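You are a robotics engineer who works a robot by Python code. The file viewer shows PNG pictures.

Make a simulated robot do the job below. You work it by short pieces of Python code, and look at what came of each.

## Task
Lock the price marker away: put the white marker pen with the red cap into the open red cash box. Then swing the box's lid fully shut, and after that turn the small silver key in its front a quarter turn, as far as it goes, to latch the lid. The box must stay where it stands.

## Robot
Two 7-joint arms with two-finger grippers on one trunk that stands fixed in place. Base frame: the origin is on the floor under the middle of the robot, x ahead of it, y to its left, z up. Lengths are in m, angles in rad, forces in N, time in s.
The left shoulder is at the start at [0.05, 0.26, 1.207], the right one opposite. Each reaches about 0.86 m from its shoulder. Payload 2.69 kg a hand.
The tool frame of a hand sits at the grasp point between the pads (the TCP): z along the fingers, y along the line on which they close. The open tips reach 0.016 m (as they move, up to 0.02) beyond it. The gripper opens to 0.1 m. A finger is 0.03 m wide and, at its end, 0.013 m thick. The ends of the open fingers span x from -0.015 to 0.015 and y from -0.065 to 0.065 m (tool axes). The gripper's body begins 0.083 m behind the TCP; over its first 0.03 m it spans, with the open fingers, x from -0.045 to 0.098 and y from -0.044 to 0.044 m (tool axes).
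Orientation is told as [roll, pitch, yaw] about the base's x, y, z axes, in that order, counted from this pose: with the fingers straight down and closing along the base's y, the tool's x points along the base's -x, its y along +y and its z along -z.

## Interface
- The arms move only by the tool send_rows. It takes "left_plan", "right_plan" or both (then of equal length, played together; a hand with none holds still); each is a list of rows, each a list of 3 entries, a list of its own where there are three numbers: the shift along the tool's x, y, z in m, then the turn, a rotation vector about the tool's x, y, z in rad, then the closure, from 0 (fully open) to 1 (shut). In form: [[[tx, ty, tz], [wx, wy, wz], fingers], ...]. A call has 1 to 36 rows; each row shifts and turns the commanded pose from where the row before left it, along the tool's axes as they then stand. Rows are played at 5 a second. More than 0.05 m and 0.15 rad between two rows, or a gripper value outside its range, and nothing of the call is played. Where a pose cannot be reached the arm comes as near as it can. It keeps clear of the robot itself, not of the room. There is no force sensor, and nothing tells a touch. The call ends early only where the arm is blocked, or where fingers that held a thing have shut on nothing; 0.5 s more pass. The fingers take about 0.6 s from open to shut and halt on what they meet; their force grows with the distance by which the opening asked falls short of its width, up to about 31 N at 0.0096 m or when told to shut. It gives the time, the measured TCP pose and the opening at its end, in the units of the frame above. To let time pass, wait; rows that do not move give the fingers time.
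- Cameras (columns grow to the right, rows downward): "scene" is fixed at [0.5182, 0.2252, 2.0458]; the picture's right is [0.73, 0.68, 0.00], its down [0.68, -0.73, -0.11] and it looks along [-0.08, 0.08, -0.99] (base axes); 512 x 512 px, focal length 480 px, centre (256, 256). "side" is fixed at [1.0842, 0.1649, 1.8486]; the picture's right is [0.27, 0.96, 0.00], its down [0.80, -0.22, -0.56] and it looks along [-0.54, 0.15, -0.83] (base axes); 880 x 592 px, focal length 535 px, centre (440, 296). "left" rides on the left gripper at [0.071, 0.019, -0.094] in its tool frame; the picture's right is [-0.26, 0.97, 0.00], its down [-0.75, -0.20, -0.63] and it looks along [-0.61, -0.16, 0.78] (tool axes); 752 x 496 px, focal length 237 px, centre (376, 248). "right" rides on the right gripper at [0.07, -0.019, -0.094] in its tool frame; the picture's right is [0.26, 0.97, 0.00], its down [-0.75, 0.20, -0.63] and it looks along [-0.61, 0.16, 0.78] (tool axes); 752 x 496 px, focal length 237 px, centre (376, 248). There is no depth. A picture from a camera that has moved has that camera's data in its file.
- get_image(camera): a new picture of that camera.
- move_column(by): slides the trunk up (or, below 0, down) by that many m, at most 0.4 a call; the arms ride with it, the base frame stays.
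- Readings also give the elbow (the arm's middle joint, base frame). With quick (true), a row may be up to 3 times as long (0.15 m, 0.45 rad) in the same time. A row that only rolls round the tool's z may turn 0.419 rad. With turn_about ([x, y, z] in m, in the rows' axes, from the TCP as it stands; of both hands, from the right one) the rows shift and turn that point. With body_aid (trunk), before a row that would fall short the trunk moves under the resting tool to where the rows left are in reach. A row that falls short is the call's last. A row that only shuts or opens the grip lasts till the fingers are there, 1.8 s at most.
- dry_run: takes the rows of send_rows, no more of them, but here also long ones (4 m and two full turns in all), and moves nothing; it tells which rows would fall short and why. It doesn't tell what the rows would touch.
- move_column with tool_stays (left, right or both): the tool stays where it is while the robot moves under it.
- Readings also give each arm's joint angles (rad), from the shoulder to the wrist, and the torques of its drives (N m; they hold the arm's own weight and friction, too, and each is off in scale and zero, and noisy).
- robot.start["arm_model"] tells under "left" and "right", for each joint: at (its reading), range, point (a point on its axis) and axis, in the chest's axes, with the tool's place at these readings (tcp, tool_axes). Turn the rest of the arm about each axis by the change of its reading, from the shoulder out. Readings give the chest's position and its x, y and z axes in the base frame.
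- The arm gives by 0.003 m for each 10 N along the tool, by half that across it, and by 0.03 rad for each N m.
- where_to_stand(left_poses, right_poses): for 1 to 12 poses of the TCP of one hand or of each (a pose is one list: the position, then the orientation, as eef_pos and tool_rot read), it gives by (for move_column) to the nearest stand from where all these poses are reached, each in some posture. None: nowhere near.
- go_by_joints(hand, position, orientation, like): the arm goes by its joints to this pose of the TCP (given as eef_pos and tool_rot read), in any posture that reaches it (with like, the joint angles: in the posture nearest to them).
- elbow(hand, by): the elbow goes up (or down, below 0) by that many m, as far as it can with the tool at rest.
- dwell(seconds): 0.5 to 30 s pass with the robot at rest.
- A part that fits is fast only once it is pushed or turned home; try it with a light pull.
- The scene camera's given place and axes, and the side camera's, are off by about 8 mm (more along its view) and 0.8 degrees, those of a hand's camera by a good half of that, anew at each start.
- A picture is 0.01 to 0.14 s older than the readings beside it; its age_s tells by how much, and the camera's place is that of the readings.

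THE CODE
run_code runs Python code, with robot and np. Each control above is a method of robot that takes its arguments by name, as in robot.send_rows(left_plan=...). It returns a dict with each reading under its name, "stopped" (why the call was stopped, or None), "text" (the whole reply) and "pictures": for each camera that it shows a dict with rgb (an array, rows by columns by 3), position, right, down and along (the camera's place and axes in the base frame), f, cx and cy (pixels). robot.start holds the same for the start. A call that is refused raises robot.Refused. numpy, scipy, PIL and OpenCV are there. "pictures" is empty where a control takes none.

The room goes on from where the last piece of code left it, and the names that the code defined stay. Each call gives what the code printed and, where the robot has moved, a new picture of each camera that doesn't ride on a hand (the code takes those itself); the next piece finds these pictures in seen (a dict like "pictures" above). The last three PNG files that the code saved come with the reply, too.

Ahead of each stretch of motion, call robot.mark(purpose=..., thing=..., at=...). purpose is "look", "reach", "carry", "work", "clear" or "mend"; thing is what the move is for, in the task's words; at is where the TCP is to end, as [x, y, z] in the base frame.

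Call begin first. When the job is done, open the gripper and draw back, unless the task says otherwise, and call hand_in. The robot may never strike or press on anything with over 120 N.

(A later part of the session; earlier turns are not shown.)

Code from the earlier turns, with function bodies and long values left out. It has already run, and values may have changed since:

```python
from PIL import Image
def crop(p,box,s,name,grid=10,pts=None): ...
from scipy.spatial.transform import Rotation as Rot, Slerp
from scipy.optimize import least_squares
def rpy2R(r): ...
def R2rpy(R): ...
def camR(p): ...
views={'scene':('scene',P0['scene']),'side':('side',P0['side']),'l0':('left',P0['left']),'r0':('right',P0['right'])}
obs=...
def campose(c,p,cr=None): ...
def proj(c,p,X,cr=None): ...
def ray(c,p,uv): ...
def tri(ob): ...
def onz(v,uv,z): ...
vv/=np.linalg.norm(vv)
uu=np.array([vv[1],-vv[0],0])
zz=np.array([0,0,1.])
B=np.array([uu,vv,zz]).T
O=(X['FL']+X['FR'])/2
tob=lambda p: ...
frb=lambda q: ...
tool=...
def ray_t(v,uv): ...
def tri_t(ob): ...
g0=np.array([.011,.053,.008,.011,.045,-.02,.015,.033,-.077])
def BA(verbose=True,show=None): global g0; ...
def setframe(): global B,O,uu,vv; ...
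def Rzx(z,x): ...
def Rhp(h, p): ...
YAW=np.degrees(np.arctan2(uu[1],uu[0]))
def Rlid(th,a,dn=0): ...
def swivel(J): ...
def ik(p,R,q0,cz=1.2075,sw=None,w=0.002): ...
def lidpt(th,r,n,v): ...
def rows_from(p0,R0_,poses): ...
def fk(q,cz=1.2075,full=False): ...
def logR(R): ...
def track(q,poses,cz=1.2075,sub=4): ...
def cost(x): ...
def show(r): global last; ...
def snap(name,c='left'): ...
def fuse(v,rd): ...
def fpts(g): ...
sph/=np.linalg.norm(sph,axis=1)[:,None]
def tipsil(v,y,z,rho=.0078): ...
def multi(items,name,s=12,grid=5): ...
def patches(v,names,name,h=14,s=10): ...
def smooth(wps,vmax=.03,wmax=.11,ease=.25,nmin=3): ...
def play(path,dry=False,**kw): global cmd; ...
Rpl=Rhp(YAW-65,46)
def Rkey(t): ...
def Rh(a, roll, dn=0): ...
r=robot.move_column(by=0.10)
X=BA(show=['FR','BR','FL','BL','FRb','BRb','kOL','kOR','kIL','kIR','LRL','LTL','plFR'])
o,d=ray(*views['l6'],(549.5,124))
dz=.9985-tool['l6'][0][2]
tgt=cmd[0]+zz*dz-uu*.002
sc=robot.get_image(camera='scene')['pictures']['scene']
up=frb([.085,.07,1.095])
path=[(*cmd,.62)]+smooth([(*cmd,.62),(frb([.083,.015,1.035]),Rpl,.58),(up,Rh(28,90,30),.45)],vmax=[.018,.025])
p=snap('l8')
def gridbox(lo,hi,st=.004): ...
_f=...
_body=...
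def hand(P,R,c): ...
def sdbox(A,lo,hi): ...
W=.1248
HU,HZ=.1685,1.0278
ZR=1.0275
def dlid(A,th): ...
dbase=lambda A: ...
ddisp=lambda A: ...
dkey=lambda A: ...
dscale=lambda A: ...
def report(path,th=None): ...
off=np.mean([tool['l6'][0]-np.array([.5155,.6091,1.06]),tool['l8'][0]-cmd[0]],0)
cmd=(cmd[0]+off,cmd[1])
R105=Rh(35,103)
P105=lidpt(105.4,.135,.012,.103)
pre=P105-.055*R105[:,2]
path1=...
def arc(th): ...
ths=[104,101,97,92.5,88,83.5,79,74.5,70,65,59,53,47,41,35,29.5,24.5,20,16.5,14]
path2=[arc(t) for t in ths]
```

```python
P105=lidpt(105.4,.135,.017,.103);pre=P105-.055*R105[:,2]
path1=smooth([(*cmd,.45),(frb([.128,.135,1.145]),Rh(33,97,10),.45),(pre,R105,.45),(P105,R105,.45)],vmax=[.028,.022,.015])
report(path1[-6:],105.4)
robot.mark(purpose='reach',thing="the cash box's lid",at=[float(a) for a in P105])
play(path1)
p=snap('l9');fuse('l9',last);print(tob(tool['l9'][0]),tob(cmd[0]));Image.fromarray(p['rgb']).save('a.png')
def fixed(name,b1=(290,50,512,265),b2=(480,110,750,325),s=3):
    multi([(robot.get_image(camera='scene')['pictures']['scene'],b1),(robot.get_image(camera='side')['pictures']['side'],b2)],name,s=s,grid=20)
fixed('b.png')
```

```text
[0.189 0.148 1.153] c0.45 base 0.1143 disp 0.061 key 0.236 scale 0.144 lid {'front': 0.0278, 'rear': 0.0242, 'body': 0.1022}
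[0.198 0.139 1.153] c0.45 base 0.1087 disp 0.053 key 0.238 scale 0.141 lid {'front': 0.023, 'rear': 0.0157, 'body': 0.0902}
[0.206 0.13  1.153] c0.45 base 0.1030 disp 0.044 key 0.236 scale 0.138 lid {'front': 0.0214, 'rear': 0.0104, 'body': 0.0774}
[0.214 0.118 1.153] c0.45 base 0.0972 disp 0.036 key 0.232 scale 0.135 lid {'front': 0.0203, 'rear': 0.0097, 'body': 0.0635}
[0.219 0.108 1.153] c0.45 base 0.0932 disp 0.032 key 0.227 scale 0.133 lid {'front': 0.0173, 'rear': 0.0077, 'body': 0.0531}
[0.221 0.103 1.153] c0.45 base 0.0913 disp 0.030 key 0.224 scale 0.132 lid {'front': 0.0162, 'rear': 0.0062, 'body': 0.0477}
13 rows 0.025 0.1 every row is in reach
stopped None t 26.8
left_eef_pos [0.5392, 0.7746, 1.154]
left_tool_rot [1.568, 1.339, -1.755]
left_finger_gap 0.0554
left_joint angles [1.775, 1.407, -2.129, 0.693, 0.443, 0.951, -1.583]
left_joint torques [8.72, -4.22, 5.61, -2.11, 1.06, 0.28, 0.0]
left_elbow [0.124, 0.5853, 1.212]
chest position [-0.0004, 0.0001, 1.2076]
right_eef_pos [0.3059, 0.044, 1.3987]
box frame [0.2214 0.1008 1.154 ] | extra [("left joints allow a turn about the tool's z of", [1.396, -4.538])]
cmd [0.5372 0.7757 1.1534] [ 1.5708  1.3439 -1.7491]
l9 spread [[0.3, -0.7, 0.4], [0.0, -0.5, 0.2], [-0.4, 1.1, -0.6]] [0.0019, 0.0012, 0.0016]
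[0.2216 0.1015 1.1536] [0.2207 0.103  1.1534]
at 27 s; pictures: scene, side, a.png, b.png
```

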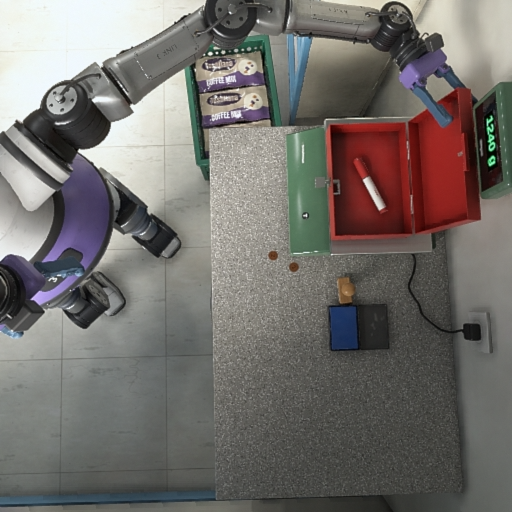

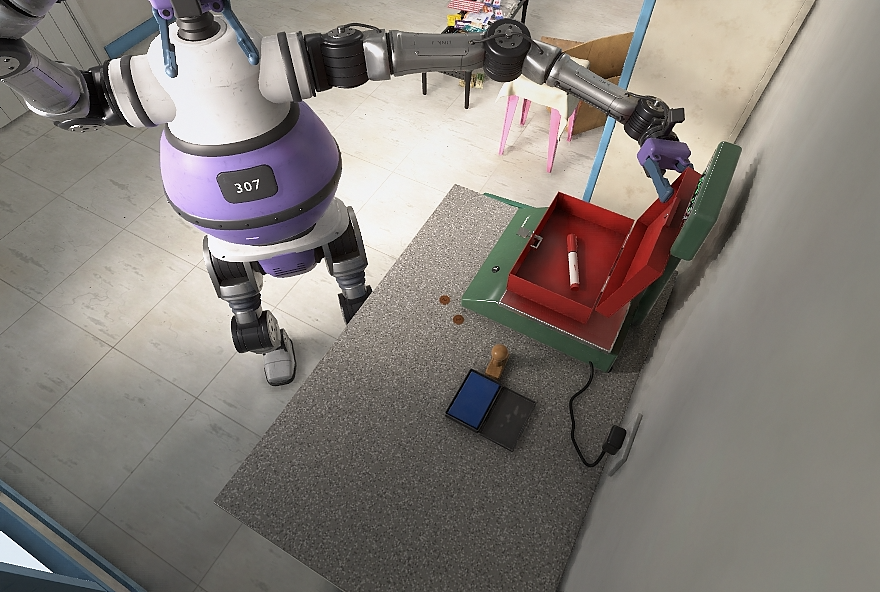

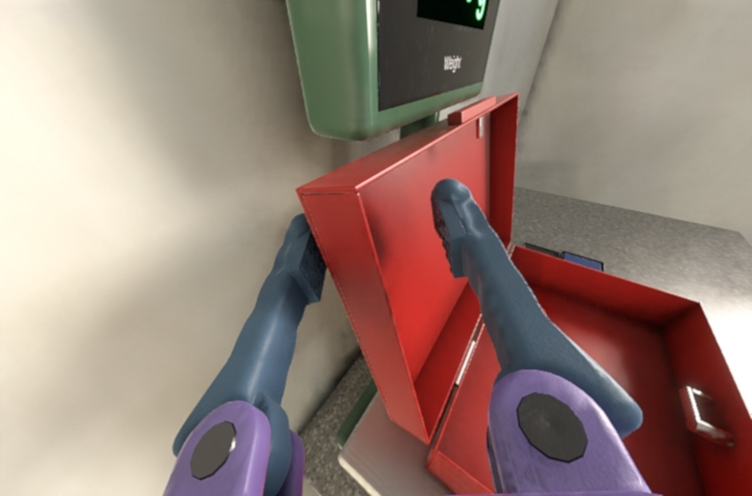

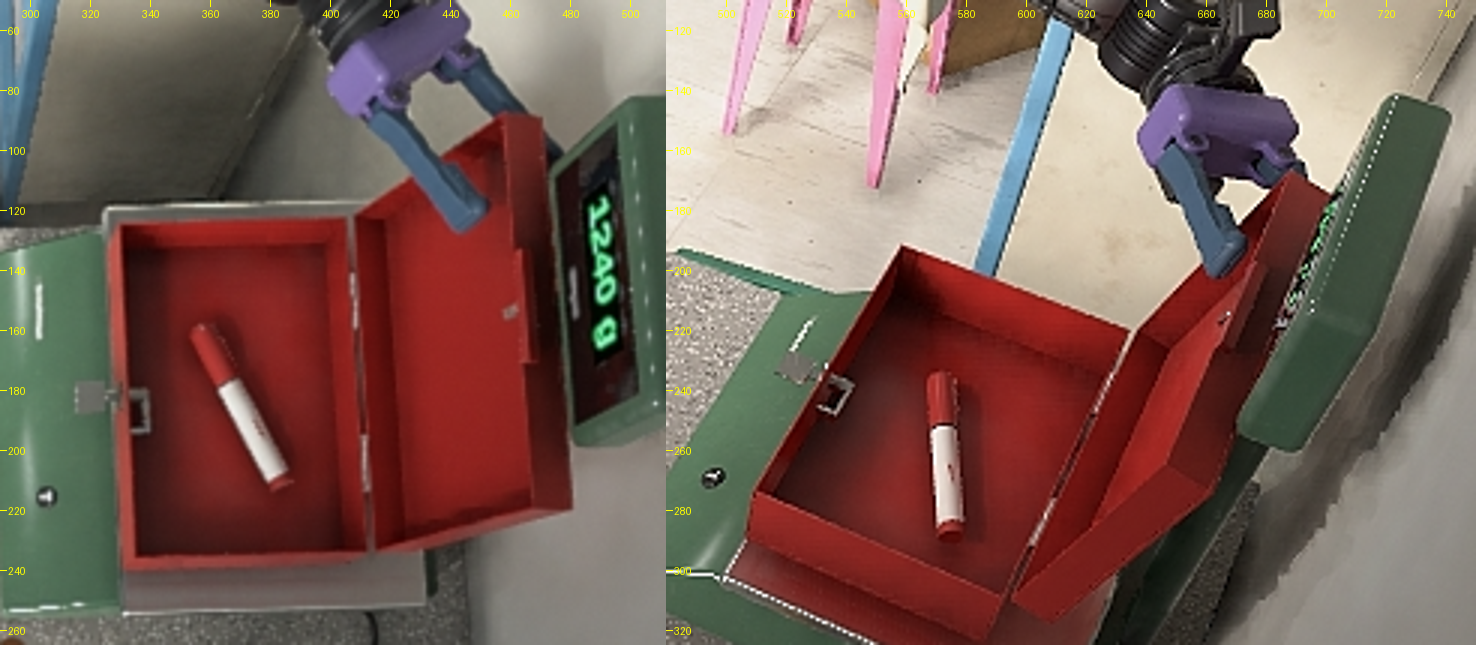

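```python
patches('l9',['LRL','LTL','LRR','FR','BL','BR','camElbow','lipL','lipR','scrRb'],'c.png',h=20,s=7)
def arc(th):
    f=(105.4-th)/(105.4-9)
    return (lidpt(th,.135+.005*f,float(np.interp(f,[0,.1],[.017,.0125])),.103+.012*f),Rh(35,103-93*f),float(np.interp(f,[0,.12,1],[.45,.6,.6])))
robot.mark(purpose='work',thing="the cash box's lid",at=[float(a) for a in arc(14)[0]])
play([arc(t) for t in [104.5,103,100.5,97.5,95,93.5]])
p=snap('l10');fuse('l10',last);Image.fromarray(p['rgb']).save('a.png');fixed('b.png')
```

```text
LRL [353.2 192.5]
LTL [301.  188.8]
LRR [519.   91.2]
FR [699.8 302.4]
BL [433.3 451.9]
BR [514.  245.5]
camElbow [688.5 389.4]
lipL [456.2 116. ]
lipR [492.   97.6]
scrRb [482.2  81.6]
6 rows 0.009 0.051 every row is in reach
stopped None t 28.4
left_eef_pos [0.515, 0.7555, 1.1621]
left_tool_rot [1.688, 1.542, -1.633]
left_finger_gap 0.0413
left_joint angles [1.894, 1.576, -2.059, 0.956, 0.23, 0.815, -1.733]
left_joint torques [6.9, -6.27, 7.16, 0.34, 0.73, 0.39, 0.07]
left_elbow [0.0681, 0.591, 1.2026]
chest position [-0.0003, 0.0002, 1.2076]
right_eef_pos [0.306, 0.0442, 1.3987]
box frame [0.1908 0.1043 1.1621] | extra [("left joints allow a turn about the tool's z of", [1.222, -4.712])]
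cmd [0.5138 0.7545 1.1624] [ 1.5708  1.5443 -1.7491]
l10 spread [[0.3, 0.4, -0.4], [0.2, 0.6, 0.7], [-0.5, -0.9, -0.3]] [0.0021, 0.0006, 0.0018]
at 28 s; pictures: scene, side, c.png, a.png, b.png
```

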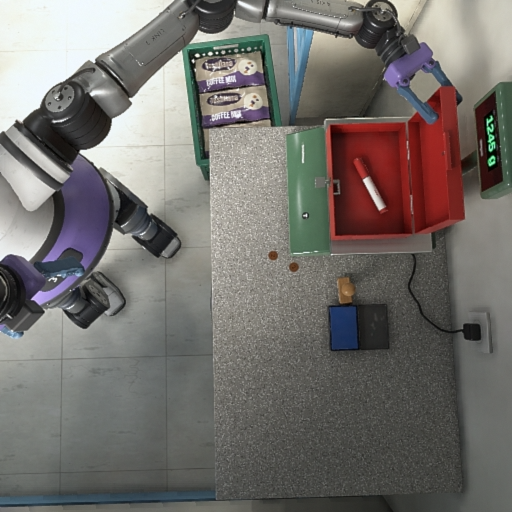

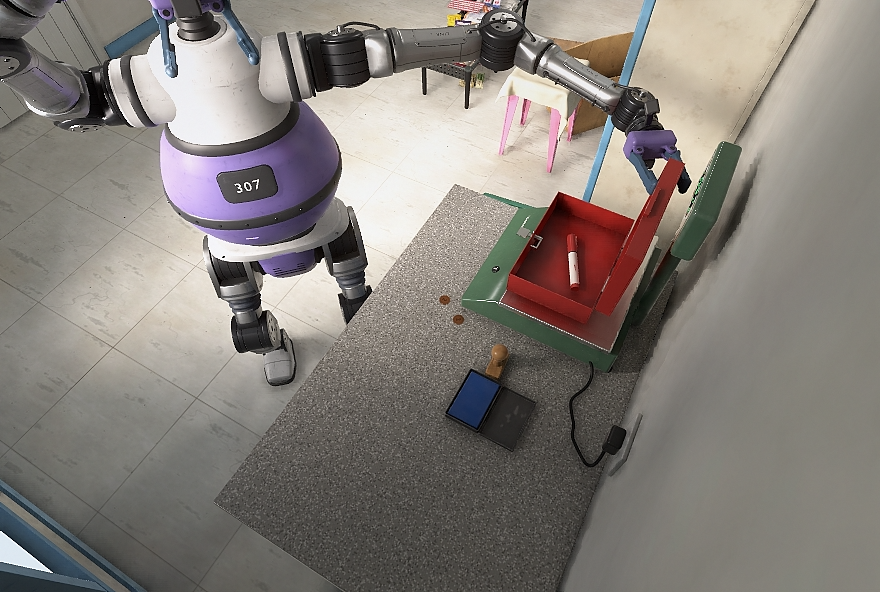

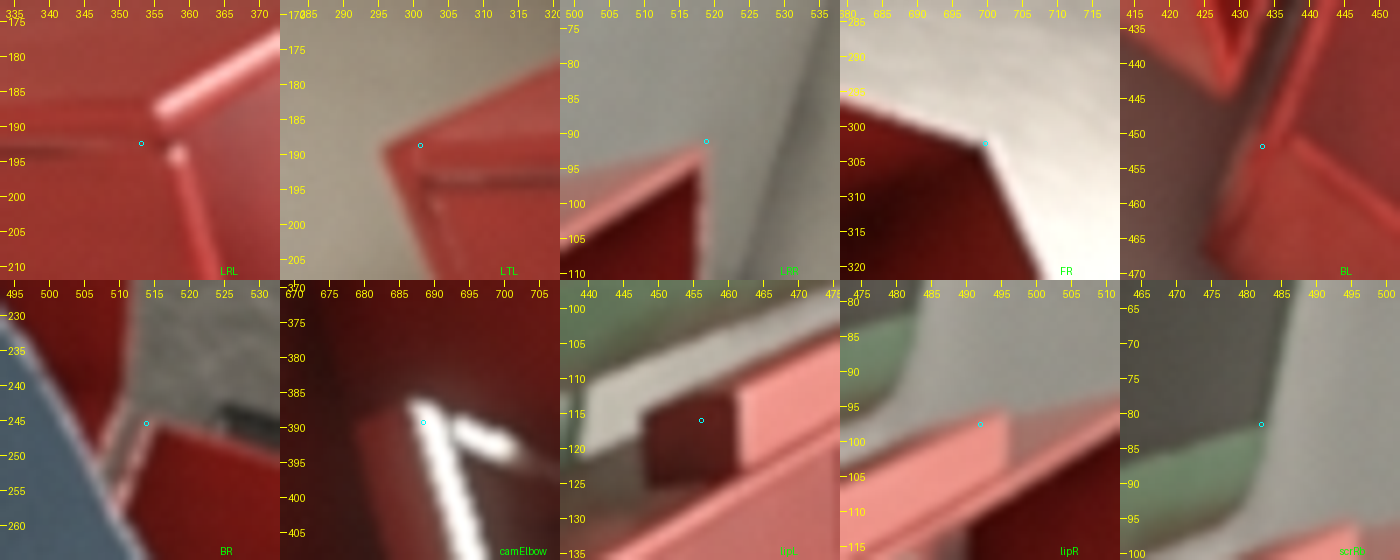

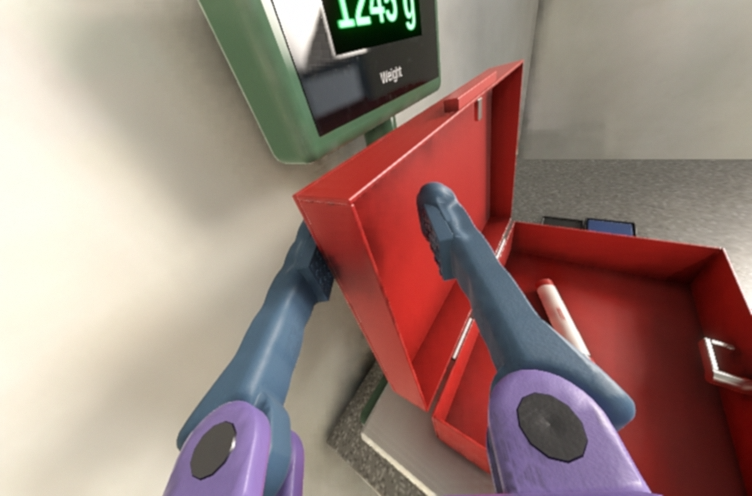

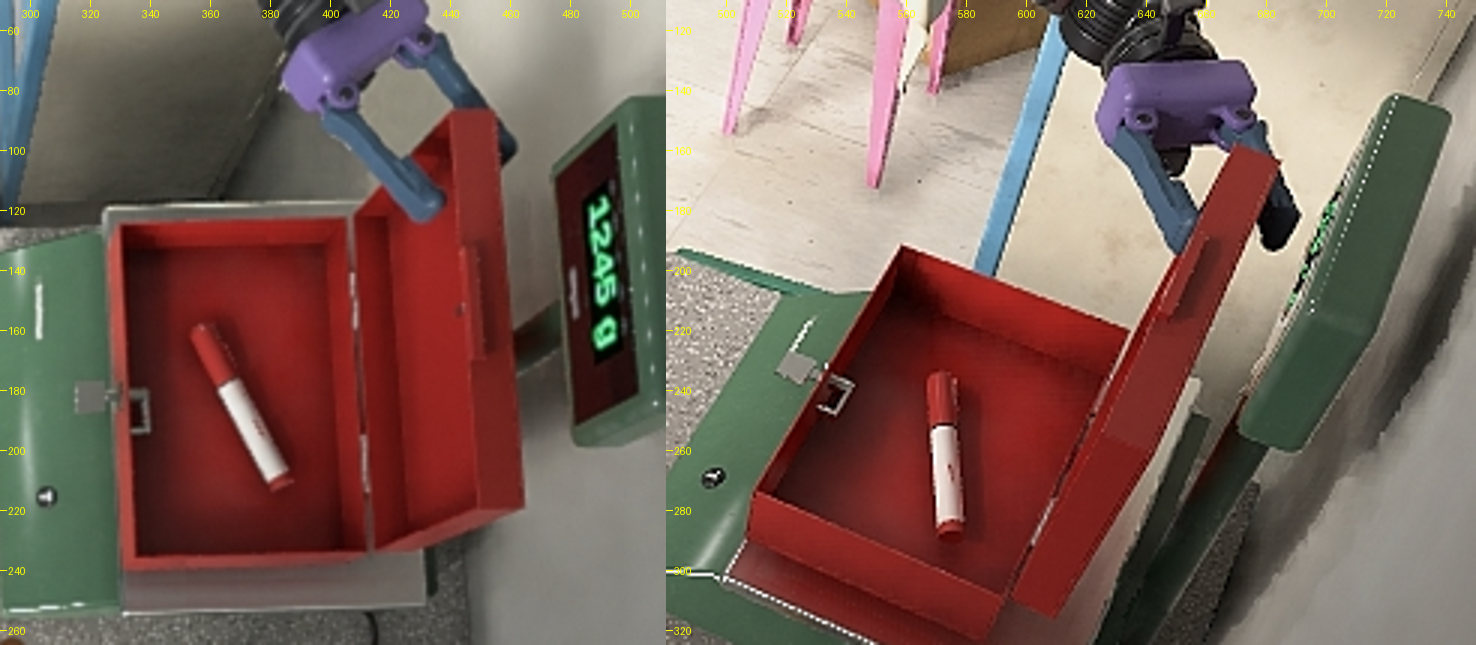

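```python
for n,uv in dict(FR=(700,302.3),BR=(514.2,244.5),BL=(433.5,451.5),LRR=(519,92),scrRb=(482,82),camElbow=(688.8,388.8)).items(): obs[n]['l9']=uv
path2=[arc(t) for t in [92,89,85,80.5,76,71,65.5,59.5,53.5,47.5,41.5,35.5,30,25,20.5,17,15,14]]
report(path2[-4:])
play(path2)
p=snap('l11');fuse('l11',last);print(tob(tool['l11'][0]),tob(cmd[0]));Image.fromarray(p['rgb']).save('a.png');fixed('b.png')
crop(robot.get_image(camera='right')['pictures']['right'],(480,130,752,410),4,'c.png',grid=20)
```

```text
[0.042 0.114 1.088] c0.60 base 0.0209 disp 0.142 key 0.096 scale 0.063 th 20.1 free [(16.1, 21.6)]
[0.039 0.114 1.081] c0.60 base 0.0133 disp 0.144 key 0.092 scale 0.055 th 16.6 free [(13.1, 18.1)]
[0.037 0.114 1.076] c0.60 base 0.0093 disp 0.144 key 0.090 scale 0.051 th 14.6 free [(11.1, 16.6)]
[0.036 0.114 1.074] c0.60 base 0.0074 disp 0.145 key 0.089 scale 0.048 th 13.6 free [(10.0, 15.5)]
18 rows 0.015 0.101 every row is in reach
stopped None t 32.5
left_eef_pos [0.3997, 0.652, 1.0742]
left_tool_rot [-1.576, 0.261, 1.388]
left_finger_gap 0.039
left_joint angles [2.325, 2.229, -2.196, 1.634, -0.473, 0.646, -2.824]
left_joint torques [1.5, -11.44, 8.91, 3.13, 1.09, -0.31, -0.01]
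left_elbow [-0.0775, 0.5289, 1.0662]
chest position [-0.0002, -0.0007, 1.2061]
right_eef_pos [0.3062, 0.044, 1.3986]
box frame [0.036  0.1123 1.0742] | extra [("left joints allow a turn about the tool's z of", [0.524, -6.283])]
cmd [0.3982 0.6534 1.0737] [-1.5708  0.2587  1.3925]
l11 spread [[-0.0, -0.4, 0.6], [0.3, -0.8, -0.5], [-0.3, 1.1, -0.1]] [0.0033, 0.0014, 0.0026]
[0.0363 0.1125 1.0736] [0.0359 0.1144 1.0737]
at 32 s; pictures: scene, side, a.png, b.png, c.png
```

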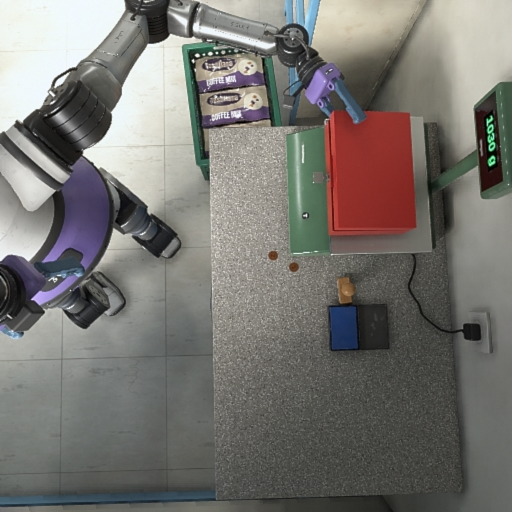

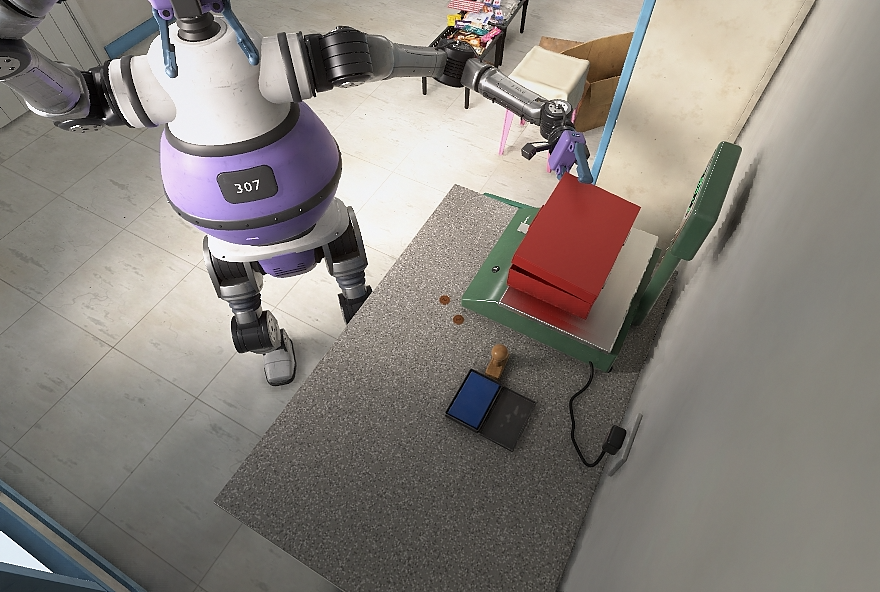

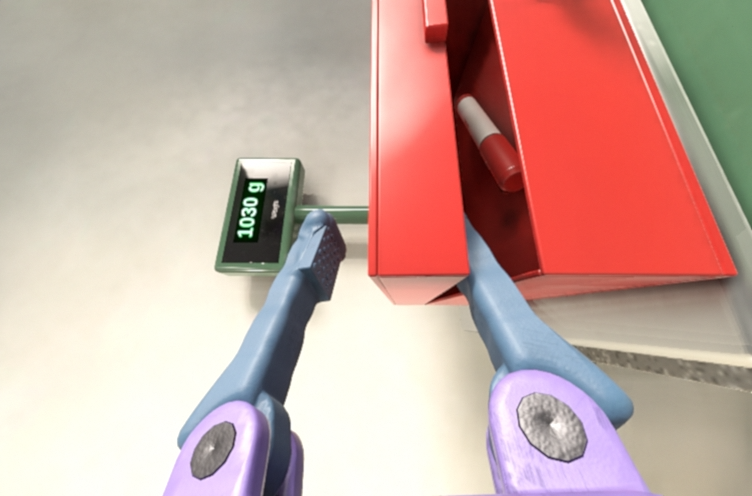

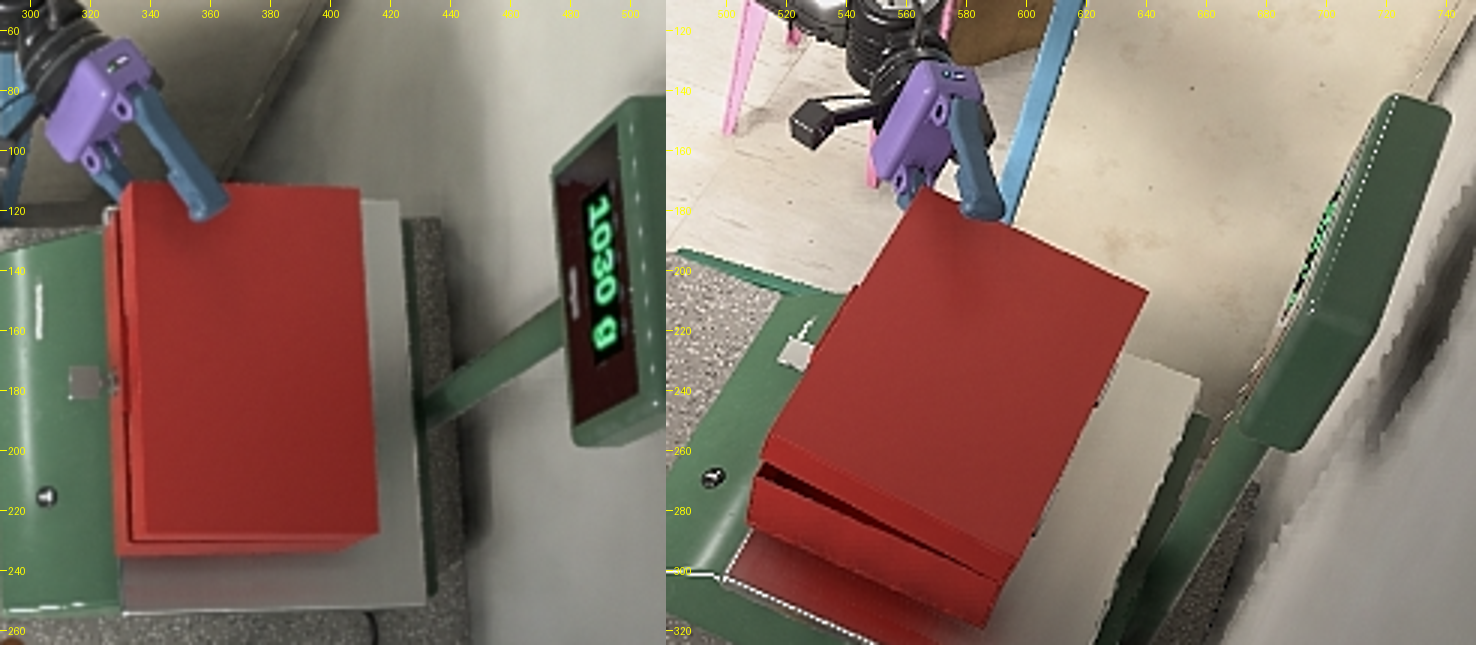

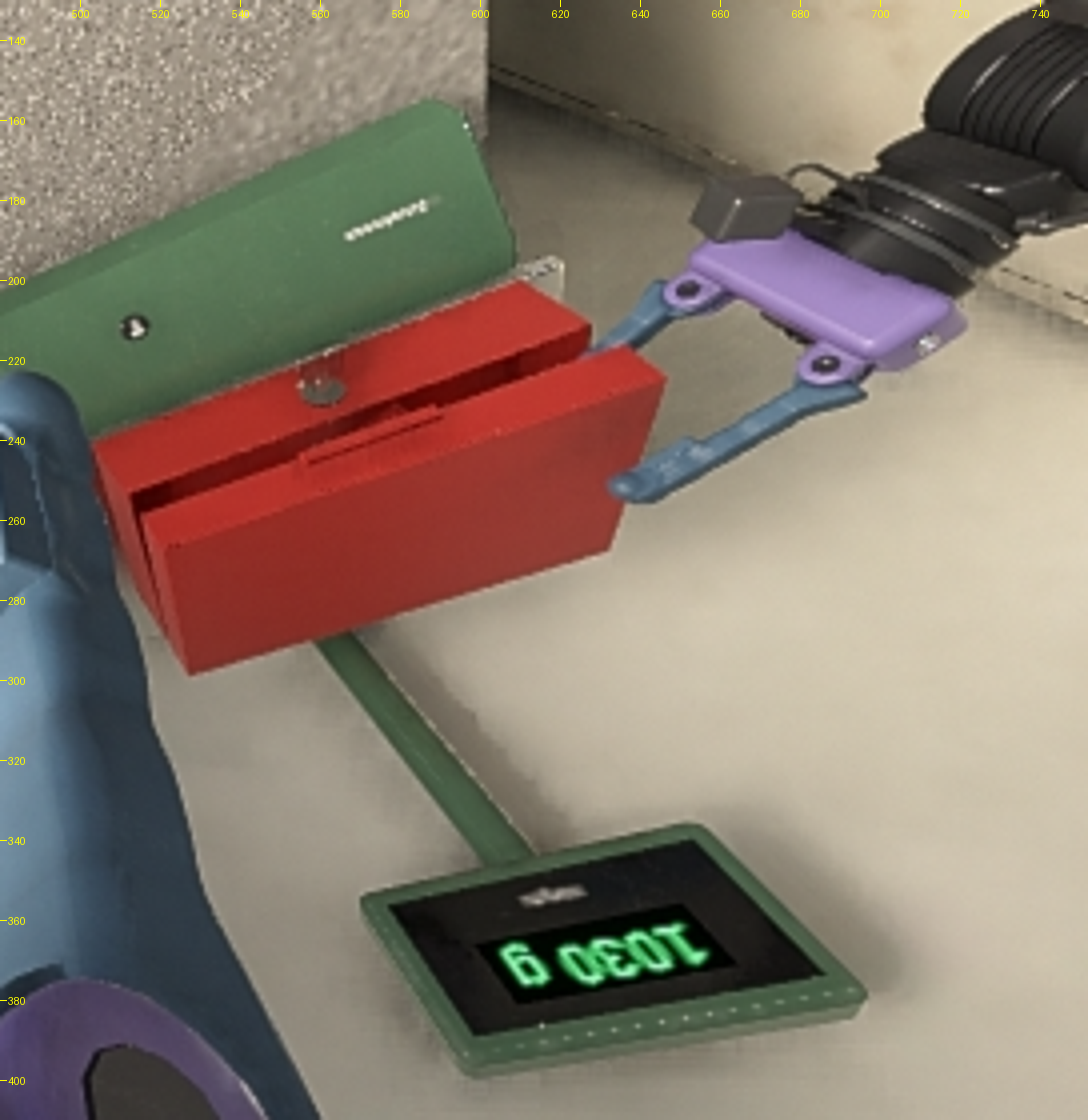

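```python
X=BA(show=['FR','BR','FL','BL','FRb','BRb','kOL','kOR','kIL','kIR','LRL','LTL','plFR'])
snap('scene2','scene');snap('side2','side');snap('r2','right');fuse('r2',last)
crop(views['l11'][1],(410,190,560,340),7,'a.png')
multi([(views['scene2'][1],(305,100,430,245)),(views['side2'][1],(495,165,650,325))],'b.png',s=6,grid=10)
crop(views['r2'][1],(590,180,700,275),10,'c.png')
```

```text
scene [ 0.0054  0.0006 -0.0002 -0.0045  0.0011 -0.0065]
side [ 0.0004  0.0018 -0.002  -0.0051  0.0041  0.0052]
left [-0.001   0.0006  0.0087  0.0028 -0.0011 -0.0034]
right [ 0.0005  0.0017  0.0008 -0.0008 -0.0046  0.0034]
g [ 0.0101  0.0525  0.0078  0.0105  0.0438 -0.0207  0.0122  0.0327 -0.0755]
FL [0.3656 0.635  1.0261] [-0.0001  0.1243  1.0261] [0.0009 0.001  0.0015] {'scene': 0.4, 'side': 0.3, 'l0': 0.2, 'r0': 0.3}
FR [0.5408 0.4588 1.0281] [-0.0002 -0.1242  1.0281] [0.0007 0.0005 0.001 ] {'scene': 0.6, 'side': 0.5, 'l0': 0.5, 'r0': 0.2, 'l6': 0.3, 'l9': 0.2}
BL [0.4825 0.7528 1.026 ] [0.1658 0.1253 1.026 ] [0.0009 0.0005 0.0011] {'scene': 0.4, 'side': 0.4, 'l0': 0.5, 'r0': 0.7, 'l9': 0.0}
BR [0.6582 0.5761 1.0281] [ 0.1657 -0.1239  1.0281] [0.0008 0.0005 0.001 ] {'scene': 0.4, 'side': 0.4, 'r0': 0.2, 'l1': 0.2, 'l6': 0.1, 'l9': 0.6}
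FRb [0.5406 0.4578 0.976 ] [-0.0011 -0.1247  0.976 ] [0.001  0.0008 0.0016] {'scene': 0.7, 'side': 0.3, 'l0': 0.2}
LRL [0.5161 0.7859 1.1913] [0.213  0.125  1.1913] [0.0011 0.0012 0.0014] {'scene': 0.0, 'side': 0.1, 'r0': 0.0}
LTL [0.5351 0.8029 1.1858] [0.2384 0.1238 1.1858] [0.0014 0.0017 0.0021] {'scene': 0.6, 'side': 0.6}
kOL [0.4199 0.5298 1.0084] [-0.0359  0.0114  1.0084] [0.0008 0.0005 0.0011] {'scene': 0.4, 'side': 0.9, 'l0': 0.7, 'r0': 0.4, 'l6': 0.4}
kOR [0.4368 0.5132 1.0084] [-0.0356 -0.0123  1.0084] [0.0008 0.0005 0.0011] {'scene': 0.4, 'side': 0.3, 'l0': 0.6, 'r0': 0.1, 'l6': 0.3}
kIL [0.4351 0.5452 1.0077] [-0.0141  0.0116  1.0077] [0.0008 0.0005 0.0011] {'scene': 0.2, 'side': 0.2, 'l0': 0.0, 'r0': 0.2, 'l6': 0.1}
kIR [0.4521 0.5288 1.0077] [-0.0137 -0.0121  1.0077] [0.0008 0.0005 0.0011] {'scene': 0.4, 'side': 1.0, 'l0': 0.6, 'r0': 0.2, 'l6': 0.2}
plFR [0.5647 0.4344 0.9717] [-0.0005 -0.1584  0.9717] [0.0009 0.0007 0.0016] {'scene': 0.2, 'side': 0.1, 'l0': 0.1}
BRb [0.6589 0.5764 0.9757] [ 0.1664 -0.1241  0.9757] [0.0009 0.0013 0.0013] {'l1': 0.2, 'side': 0.4, 'l2': 0.2}
r2 spread [[0.4, 0.2, 0.4], [-0.4, -0.2, -0.4]] [0.0002, 0.0002]
at 32 s; pictures: a.png, b.png, c.png
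```

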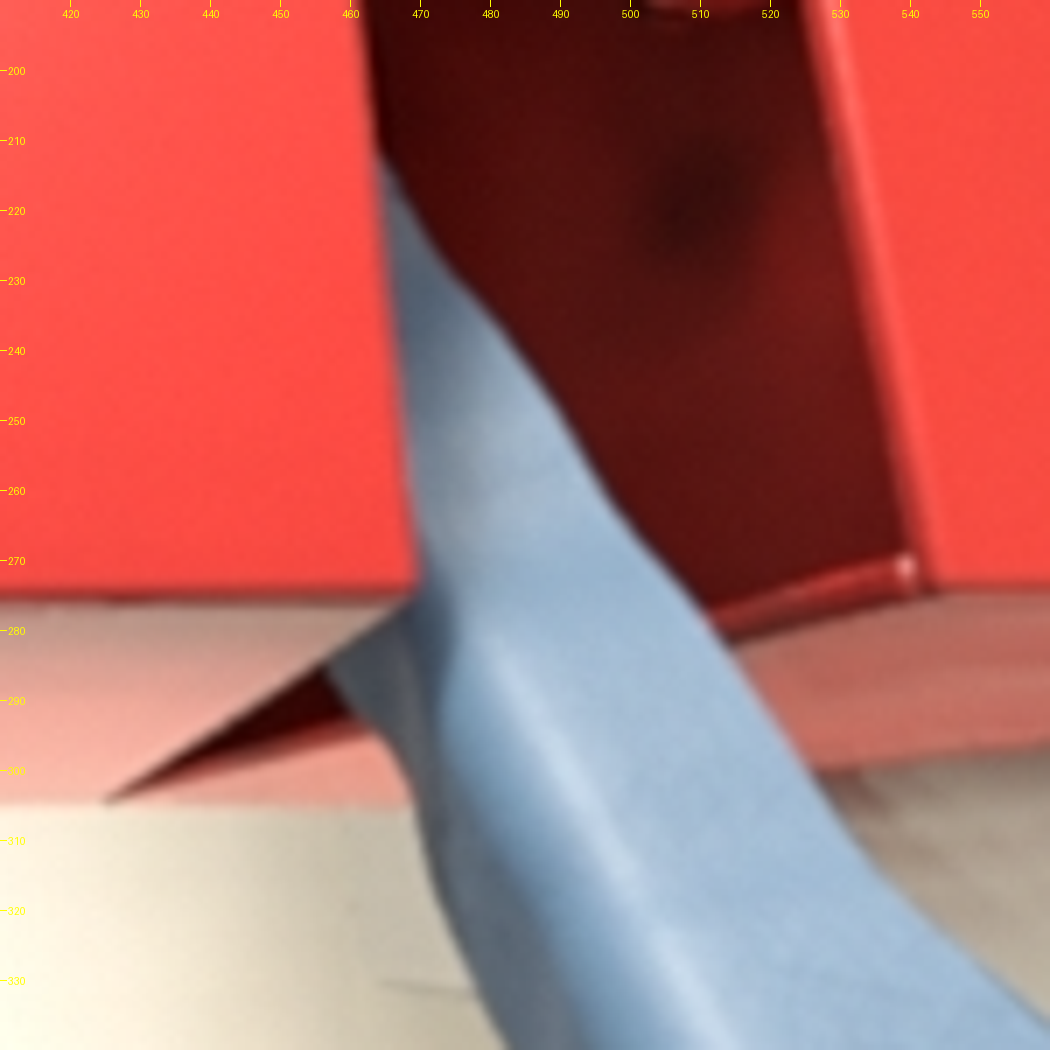

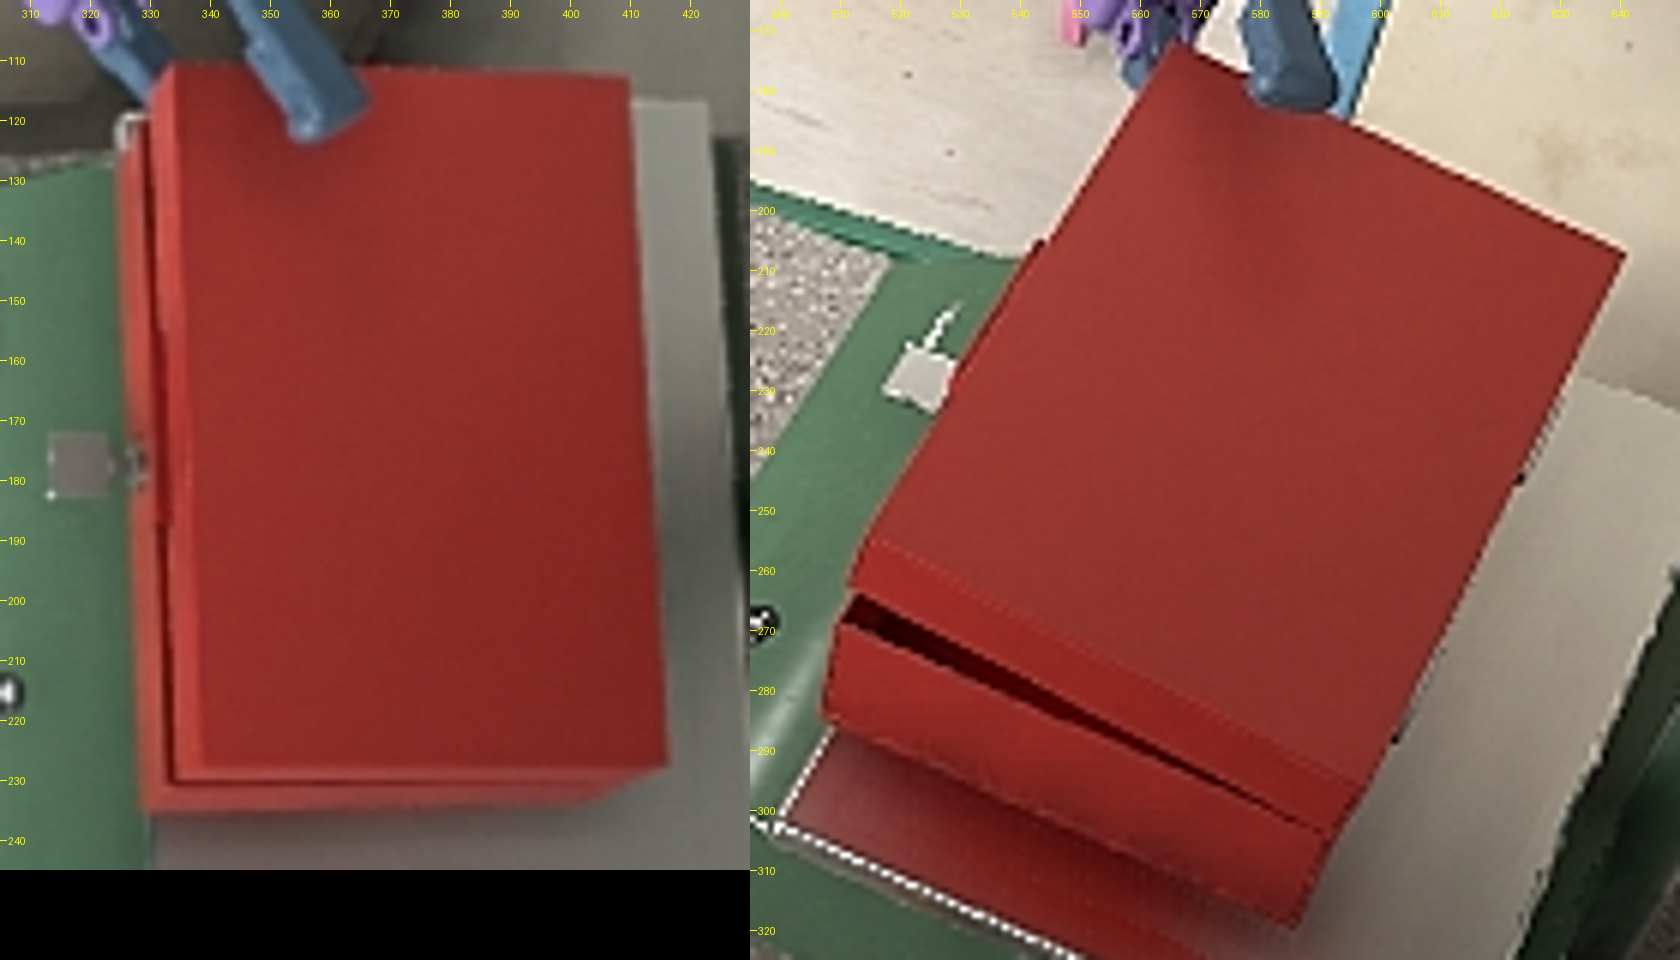

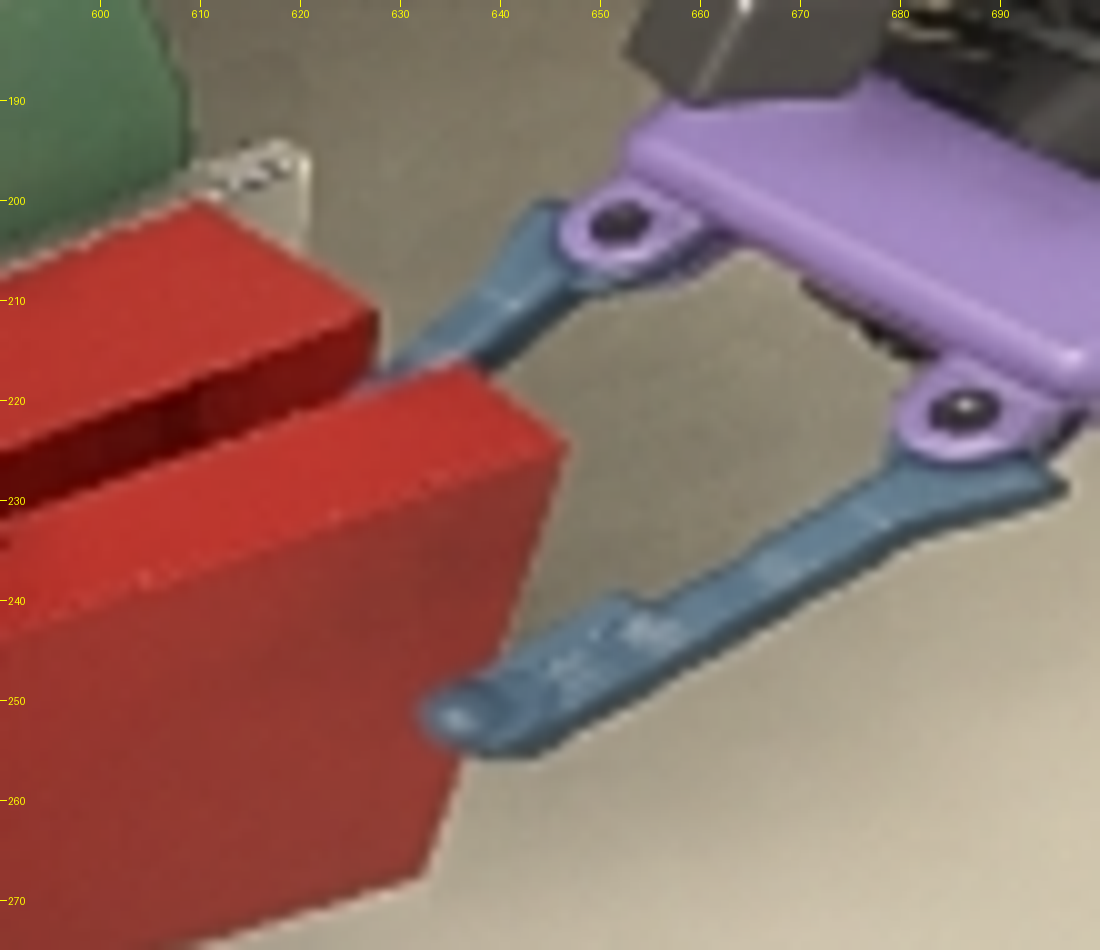

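```python
setframe();O0,B0=O.copy(),B.copy()
def boxpt(n,th,dim):
    W_,LT,ZR_,ZB,LL=dim;t=np.radians(th)
    L=lambda r,nn,v:np.array([HU-r*np.cos(t)+nn*np.sin(t),v,ZR_+.0003+r*np.sin(t)+nn*np.cos(t)])
    return dict(FL=[0,W_,ZR_],FR=[0,-W_,ZR_],FLb=[0,W_,ZB],FRb=[0,-W_,ZB],BRb=[.1665,-W_,ZB],LRL=L(LL,0,W_),LRR=L(LL,0,-W_),LTL=L(LL,LT,W_),LTR=L(LL,LT,-W_),LBL=L(.002,LT,W_),LBR=L(.002,LT,-W_),
      kOL=[-.0355,.012,ZR_-.0197],kOR=[-.0355,-.012,ZR_-.0197],kIL=[-.014,.012,ZR_-.0197],kIR=[-.014,-.012,ZR_-.0197])[n]
def fitbox(ob,th0=9):
    d0=np.array([.1248,.028,1.0275,.975,.1685])
    def f(x):
        Rb=B0@Rot.from_rotvec([0,0,x[2]]).as_matrix();r=[]
        for v,o in ob.items():
            for n,uv in o.items():
                P=O0+B0@[x[0],x[1],0]+Rb@np.array(boxpt(n,x[3],x[4:9]));dist=np.linalg.norm(P-views[v][1]['position'])
                r+=list((proj(*views[v],P)-uv)/max(.6,.0005*views[v][1]['f']/dist))
        return np.r_[r,(x[4:9]-d0)/.001]
    s=least_squares(f,np.r_[0,.01,0,th0,d0],x_scale=[.001,.001,.01,1]+[.001]*5);print('du,dv,yaw,th,dims',s.x,'rms',np.sqrt(np.mean(s.fun**2)));return s.x
ob2=dict(l11=dict(LRL=(469.7,275),LTL=(368.5,275),FL=(540,274.5),FLb=(738.5,274),LBL=(395,304)),
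scene2=dict(LTL=(333.8,110.2),LBL=(409.7,112.8),LBR=(416.3,227.7),LTR=(339,227.7),FRb=(328.3,235.6),BRb=(403.5,233.6),kOL=(313,172),kOR=(313,183),kIL=(322.8,172),kIR=(323,182.7)),
side2=dict(LTL=(566,171.7),LBL=(641.3,207),LBR=(598,296),LTR=(514,253.7),LRR=(511,262.3),FR=(509.5,269),FRb=(506.7,284.7),BRb=(586,319.7),kOL=(521.3,222),kOR=(517,230)),
r2=dict(FLb=(610,199.7),FL=(627.8,211),LRL=(636.7,215.7),LTL=(647,224.5),LBL=(632.3,267.6)))
xb=fitbox(ob2)
def useframe(x):
    global O,B,uu,vv,YAW
    O=O0+B0@[x[0],x[1],0];B=B0@Rot.from_rotvec([0,0,x[2]]).as_matrix();uu,vv=B[:,0],B[:,1];YAW=np.degrees(np.arctan2(uu[1],uu[0]))
useframe(xb)
def phi(g): return np.arcsin((g/2+.008-.0326)/.088)
def fing(g,s=1):  # finger frame in tool frame: x, y outward, z along; origin at pivot
    return np.array([0,s*.0326,-.076]),np.diag([1,s,1.])@Rot.from_rotvec([-phi(g),0,0]).as_matrix()
P,R=tool['l11'];fo,fR=fing(.039)
tof=lambda q:fR.T@(R.T@(frb(q)-P)-fo)
c=np.array(boxpt('LRL',xb[3],xb[4:]));t=np.radians(xb[3]);print('tcp',tob(P),'corner',c)
for s_ in (0,.005,.01,.015,.02,.025,.03,.035): print(s_,tof(c+s_*np.array([np.cos(t),0,-np.sin(t)])))
# shape of the step, from the right hand's camera (same gripper), on the pad's rear plane
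fo,fR=fing(.1)
for n in ('A+','B+','C+'): print(n,fR.T@(np.array(fpts(g0)[n])-fo))
zs=(fR.T@(np.array(fpts(g0)['B+'])-fo))[2]
for uv in [(481,270),(458.3,299.5),(493,272.5),(487,277),(480,285),(473,294),(468,303.5)]:
    o,d=ray_t('r0',uv);o=fR.T@(o-fo);d=fR.T@d;print(uv,o+d*(zs-o[2])/d[2])
fo,fR=fing(.0494,-1)
for uv in [(400.7,329),(403,328.5),(402.3,320),(401.5,310),(400.7,303),(408.6,310),(410,322),(411.5,335),(413,350),(401.3,342),(402,352)]:
    o,d=ray_t('side1',uv);o=fR.T@(o-fo);d=fR.T@d;print(uv,o-d*o[0]/d[0])
```

```text
du,dv,yaw,th,dims [-0.0038  0.0098 -0.0018  6.7001  0.1241  0.0283  1.0282  0.9737  0.169 ] rms 0.8275724611434678
tcp [0.0401 0.1028 1.0736] corner [0.0007 0.1241 1.0482]
0 [ 0.013 -0.001  0.036]
0.005 [ 0.0089 -0.0013  0.0388]
0.01 [ 0.0048 -0.0016  0.0417]
0.015 [ 0.0007 -0.0019  0.0445]
0.02 [-0.0034 -0.0022  0.0474]
0.025 [-0.0075 -0.0025  0.0502]
0.03 [-0.0115 -0.0028  0.0531]
0.035 [-0.0156 -0.0031  0.056 ]
A+ [ 0.0101 -0.0052  0.086 ]
B+ [ 0.0105 -0.0052  0.0562]
C+ [-0.0105 -0.0052  0.0562]
(481, 270) [ 0.0102 -0.0051  0.0562]
(458.3, 299.5) [-0.0105 -0.0052  0.0562]
(493, 272.5) [ 0.0113 -0.0003  0.0562]
(487, 277) [ 0.008  -0.0011  0.0562]
(480, 285) [ 0.0025 -0.0013  0.0562]
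(473, 294) [-0.0039 -0.0013  0.0562]
(468, 303.5) [-0.0106 -0.0003  0.0562]
(400.7, 329) [ 0.     -0.0054  0.0531]
(403, 328.5) [ 0.     -0.002   0.0528]
(402.3, 320) [ 0.     -0.0014  0.04  ]
(401.5, 310) [ 0.     -0.0008  0.0249]
(400.7, 303) [ 0.     -0.0007  0.0144]
(408.6, 310) [0.     0.0095 0.0263]
(410, 322) [0.     0.0094 0.0444]
(411.5, 335) [0.     0.0093 0.0643]
(413, 350) [0.     0.0088 0.0874]
(401.3, 342) [ 0.     -0.0069  0.0729]
(402, 352) [ 0.     -0.0077  0.0882]
at 32 s; pictures: none, as the robot has not moved
```

```python
pad=gridbox([-.011,-.0058,.0555],[.011,.009,.088],.001);pad[:,1]-=(pad[:,1]<0)*(pad[:,2]-.0555)*.06*(-pad[:,1]/.0058)
sh=gridbox([-.011,-.0014,.012],[.011,.0094,.056],.001);sh[:,1]+=(sh[:,1]<0)*.0012*(np.abs(sh[:,0])/.011)**4
_f=np.vstack([sph[:500]*.0083+[x,0,.088] for x in(-.0075,-.0025,.0025,.0075)]+[pad,sh,gridbox([-.013,-.003,-.008],[.013,.018,.012])])
W=.1243;ZR=1.028;HZ=1.0283
def dlid(A,th):
    t=np.radians(th);du=A[:,0]-HU;dz=A[:,2]-HZ;L=np.stack([-du*np.cos(t)+dz*np.sin(t),A[:,1],du*np.sin(t)+dz*np.cos(t)],1)
    return min(sdbox(L,[.002,-W,.026],[.169,W,.0283]),sdbox(L,[.002,W-.002,0],[.169,W,.028]),sdbox(L,[.167,-W,0],[.169,W,.028]),sdbox(L,[.168,-.035,0],[.177,.035,.007]))
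def rest(A):
    r=np.hypot(A[:,0]-HU,A[:,2]-HZ);m=((np.abs(A[:,1]-W+.001)<.0011)&(r<.169))|((A[:,1]<W)&(np.abs(r-.168)<.0011))
    if not m.any(): return 0,None
    t=np.degrees(np.arctan2(A[m,2]-HZ,HU-A[m,0]));return t.max(),_f[m][t.argmax()]
def rep2(path):
    for P,R,c in path:
        H=hand(P,R,c);th,cp=rest(H['front'])
        print(np.round(tob(P),4),f"c{c:.2f} th {th:.2f} contact",None if cp is None else np.round(cp,4),f"base {dbase(H['front']):.4f} upper-lid {dlid(H['rear'],th):.4f} body {min(dlid(H['body'],th),dbase(H['body'])):.3f} vmin {H['front'][:,1].min():.4f}")
cmd=(tool['l11'][0].copy(),cmd[1])
cf=np.array([.009,-.0013,.0388])
def ct(c): fo,fR=fing(.1*(1-c));return fo+fR@cf
c0=tob(cmd[0]+cmd[1]@ct(.61));r0_=np.hypot(c0[0]-HU,c0[2]-HZ);t0_=np.degrees(np.arctan2(c0[2]-HZ,HU-c0[0]));print(c0,r0_,t0_)
def tilt(th,c,dn,roll):
    R=Rh(35,roll,dn);return (lidpt(th,r0_,0,c0[1])-R@ct(c),R,c)
path3=[tilt(t0_+a,c,dn,ro) for a,c,dn,ro in [(1,.6,0.5,14.8),(2.8,.53,2,15),(4.8,.45,4.5,15.5),(6.4,.37,8,16),(7.4,.3,12,16.5),(7.8,.3,16,17),(7.9,.3,19.5,17),(7.9,.3,21,17)]]
rep2([(*cmd,.61)]+path3)
wd=B@np.array([-.35,.937,0])
rep2([(path3[-1][0]+wd*s_,path3[-1][1],.3) for s_ in np.arange(.001,.056,.003)])
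play(path3+[(path3[-1][0]+wd*.055,path3[-1][1],.3)],dry=True)
```

```text
[0.0054 0.1241 1.0479] 0.1642478477869684 6.8415128329662185
[0.0401 0.1028 1.0736] c0.61 th 8.21 contact [-0.011  -0.0058  0.0555] base 0.0050 upper-lid 0.0170 body 0.043 vmin 0.0766
[0.0406 0.1026 1.0764] c0.60 th 9.31 contact [-0.011  -0.0058  0.0555] base 0.0077 upper-lid 0.0179 body 0.043 vmin 0.0765
[0.0421 0.1024 1.0819] c0.53 th 10.98 contact [-0.011  -0.0058  0.0555] base 0.0116 upper-lid 0.0233 body 0.043 vmin 0.0763
[0.0444 0.1018 1.0874] c0.45 th 11.54 contact [ 0.007  -0.0012  0.042 ] base 0.0128 upper-lid 0.0314 body 0.043 vmin 0.0763
[0.047  0.1008 1.091 ] c0.37 th 13.11 contact [ 0.007  -0.0012  0.04  ] base 0.0123 upper-lid 0.0354 body 0.043 vmin 0.0767
[0.0495 0.0996 1.0921] c0.30 th 14.12 contact [-0.011  -0.0058  0.0555] base 0.0102 upper-lid 0.0376 body 0.041 vmin 0.0777
[0.0508 0.0985 1.09  ] c0.30 th 14.50 contact [ 0.01   -0.0006  0.038 ] base 0.0083 upper-lid 0.0340 body 0.039 vmin 0.0788
[0.0516 0.0976 1.0875] c0.30 th 14.62 contact [ 0.01   -0.0006  0.038 ] base 0.0062 upper-lid 0.0305 body 0.037 vmin 0.0799
[0.0518 0.0972 1.0863] c0.30 th 14.64 contact [ 0.011  -0.0002  0.037 ] base 0.0052 upper-lid 0.0289 body 0.037 vmin 0.0804
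[0.0515 0.0982 1.0863] c0.30 th 14.43 contact [ 0.009  -0.0009  0.04  ] base 0.0052 upper-lid 0.0292 body 0.038 vmin 0.0814
[0.0504 0.101  1.0863] c0.30 th 13.93 contact [ 0.01   -0.0006  0.043 ] base 0.0052 upper-lid 0.0299 body 0.041 vmin 0.0842
[0.0494 0.1038 1.0863] c0.30 th 13.81 contact [ 0.001  -0.0058  0.0555] base 0.0052 upper-lid 0.0299 body 0.043 vmin 0.0870
[0.0483 0.1066 1.0863] c0.30 th 13.85 contact [ 0.005  -0.0058  0.0555] base 0.0052 upper-lid 0.0295 body 0.046 vmin 0.0898
[0.0473 0.1094 1.0863] c0.30 th 13.93 contact [ 0.01   -0.0058  0.0555] base 0.0052 upper-lid 0.0291 body 0.049 vmin 0.0926
[0.0462 0.1122 1.0863] c0.30 th 13.77 contact [ 0.011  -0.0059  0.0565] base 0.0052 upper-lid 0.0292 body 0.052 vmin 0.0954
[0.0452 0.115  1.0863] c0.30 th 13.39 contact [ 0.011  -0.006   0.0594] base 0.0052 upper-lid 0.0297 body 0.054 vmin 0.0982
[0.0441 0.1178 1.0863] c0.30 th 12.90 contact [ 0.011  -0.0063  0.0634] base 0.0052 upper-lid 0.0304 body 0.057 vmin 0.1011
[0.0431 0.1206 1.0863] c0.30 th 12.40 contact [ 0.011  -0.0065  0.0673] base 0.0054 upper-lid 0.0311 body 0.060 vmin 0.1039
[0.042  0.1235 1.0863] c0.30 th 11.89 contact [ 0.011  -0.0067  0.0713] base 0.0055 upper-lid 0.0319 body 0.063 vmin 0.1067
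[0.041  0.1263 1.0863] c0.30 th 11.48 contact [ 0.011  -0.0069  0.0742] base 0.0059 upper-lid 0.0325 body 0.066 vmin 0.1095
[0.0399 0.1291 1.0863] c0.30 th 10.96 contact [ 0.011  -0.0072  0.0782] base 0.0067 upper-lid 0.0333 body 0.069 vmin 0.1123
[0.0389 0.1319 1.0863] c0.30 th 10.43 contact [ 0.011  -0.0074  0.0821] base 0.0078 upper-lid 0.0342 body 0.072 vmin 0.1151
[0.0378 0.1347 1.0863] c0.30 th 9.89 contact [ 0.011  -0.0076  0.086 ] base 0.0089 upper-lid 0.0351 body 0.075 vmin 0.1179
[0.0368 0.1375 1.0863] c0.30 th 9.20 contact [ 0.0116 -0.0071  0.0893] base 0.0100 upper-lid 0.0365 body 0.078 vmin 0.1207
[0.0357 0.1403 1.0863] c0.30 th 7.89 contact [ 0.0136 -0.0042  0.0919] base 0.0111 upper-lid 0.0394 body 0.082 vmin 0.1235
[0.0347 0.1431 1.0863] c0.30 th 0.00 contact None base 0.0123 upper-lid 0.0545 body 0.089 vmin 0.1264
[0.0336 0.1459 1.0863] c0.30 th 0.00 contact None base 0.0139 upper-lid 0.0550 body 0.092 vmin 0.1292
[0.0326 0.1488 1.0863] c0.30 th 0.00 contact None base 0.0156 upper-lid 0.0556 body 0.095 vmin 0.1320
9 rows 0.055 0.07 every row is in reach
at 32 s; pictures: scene, side
```

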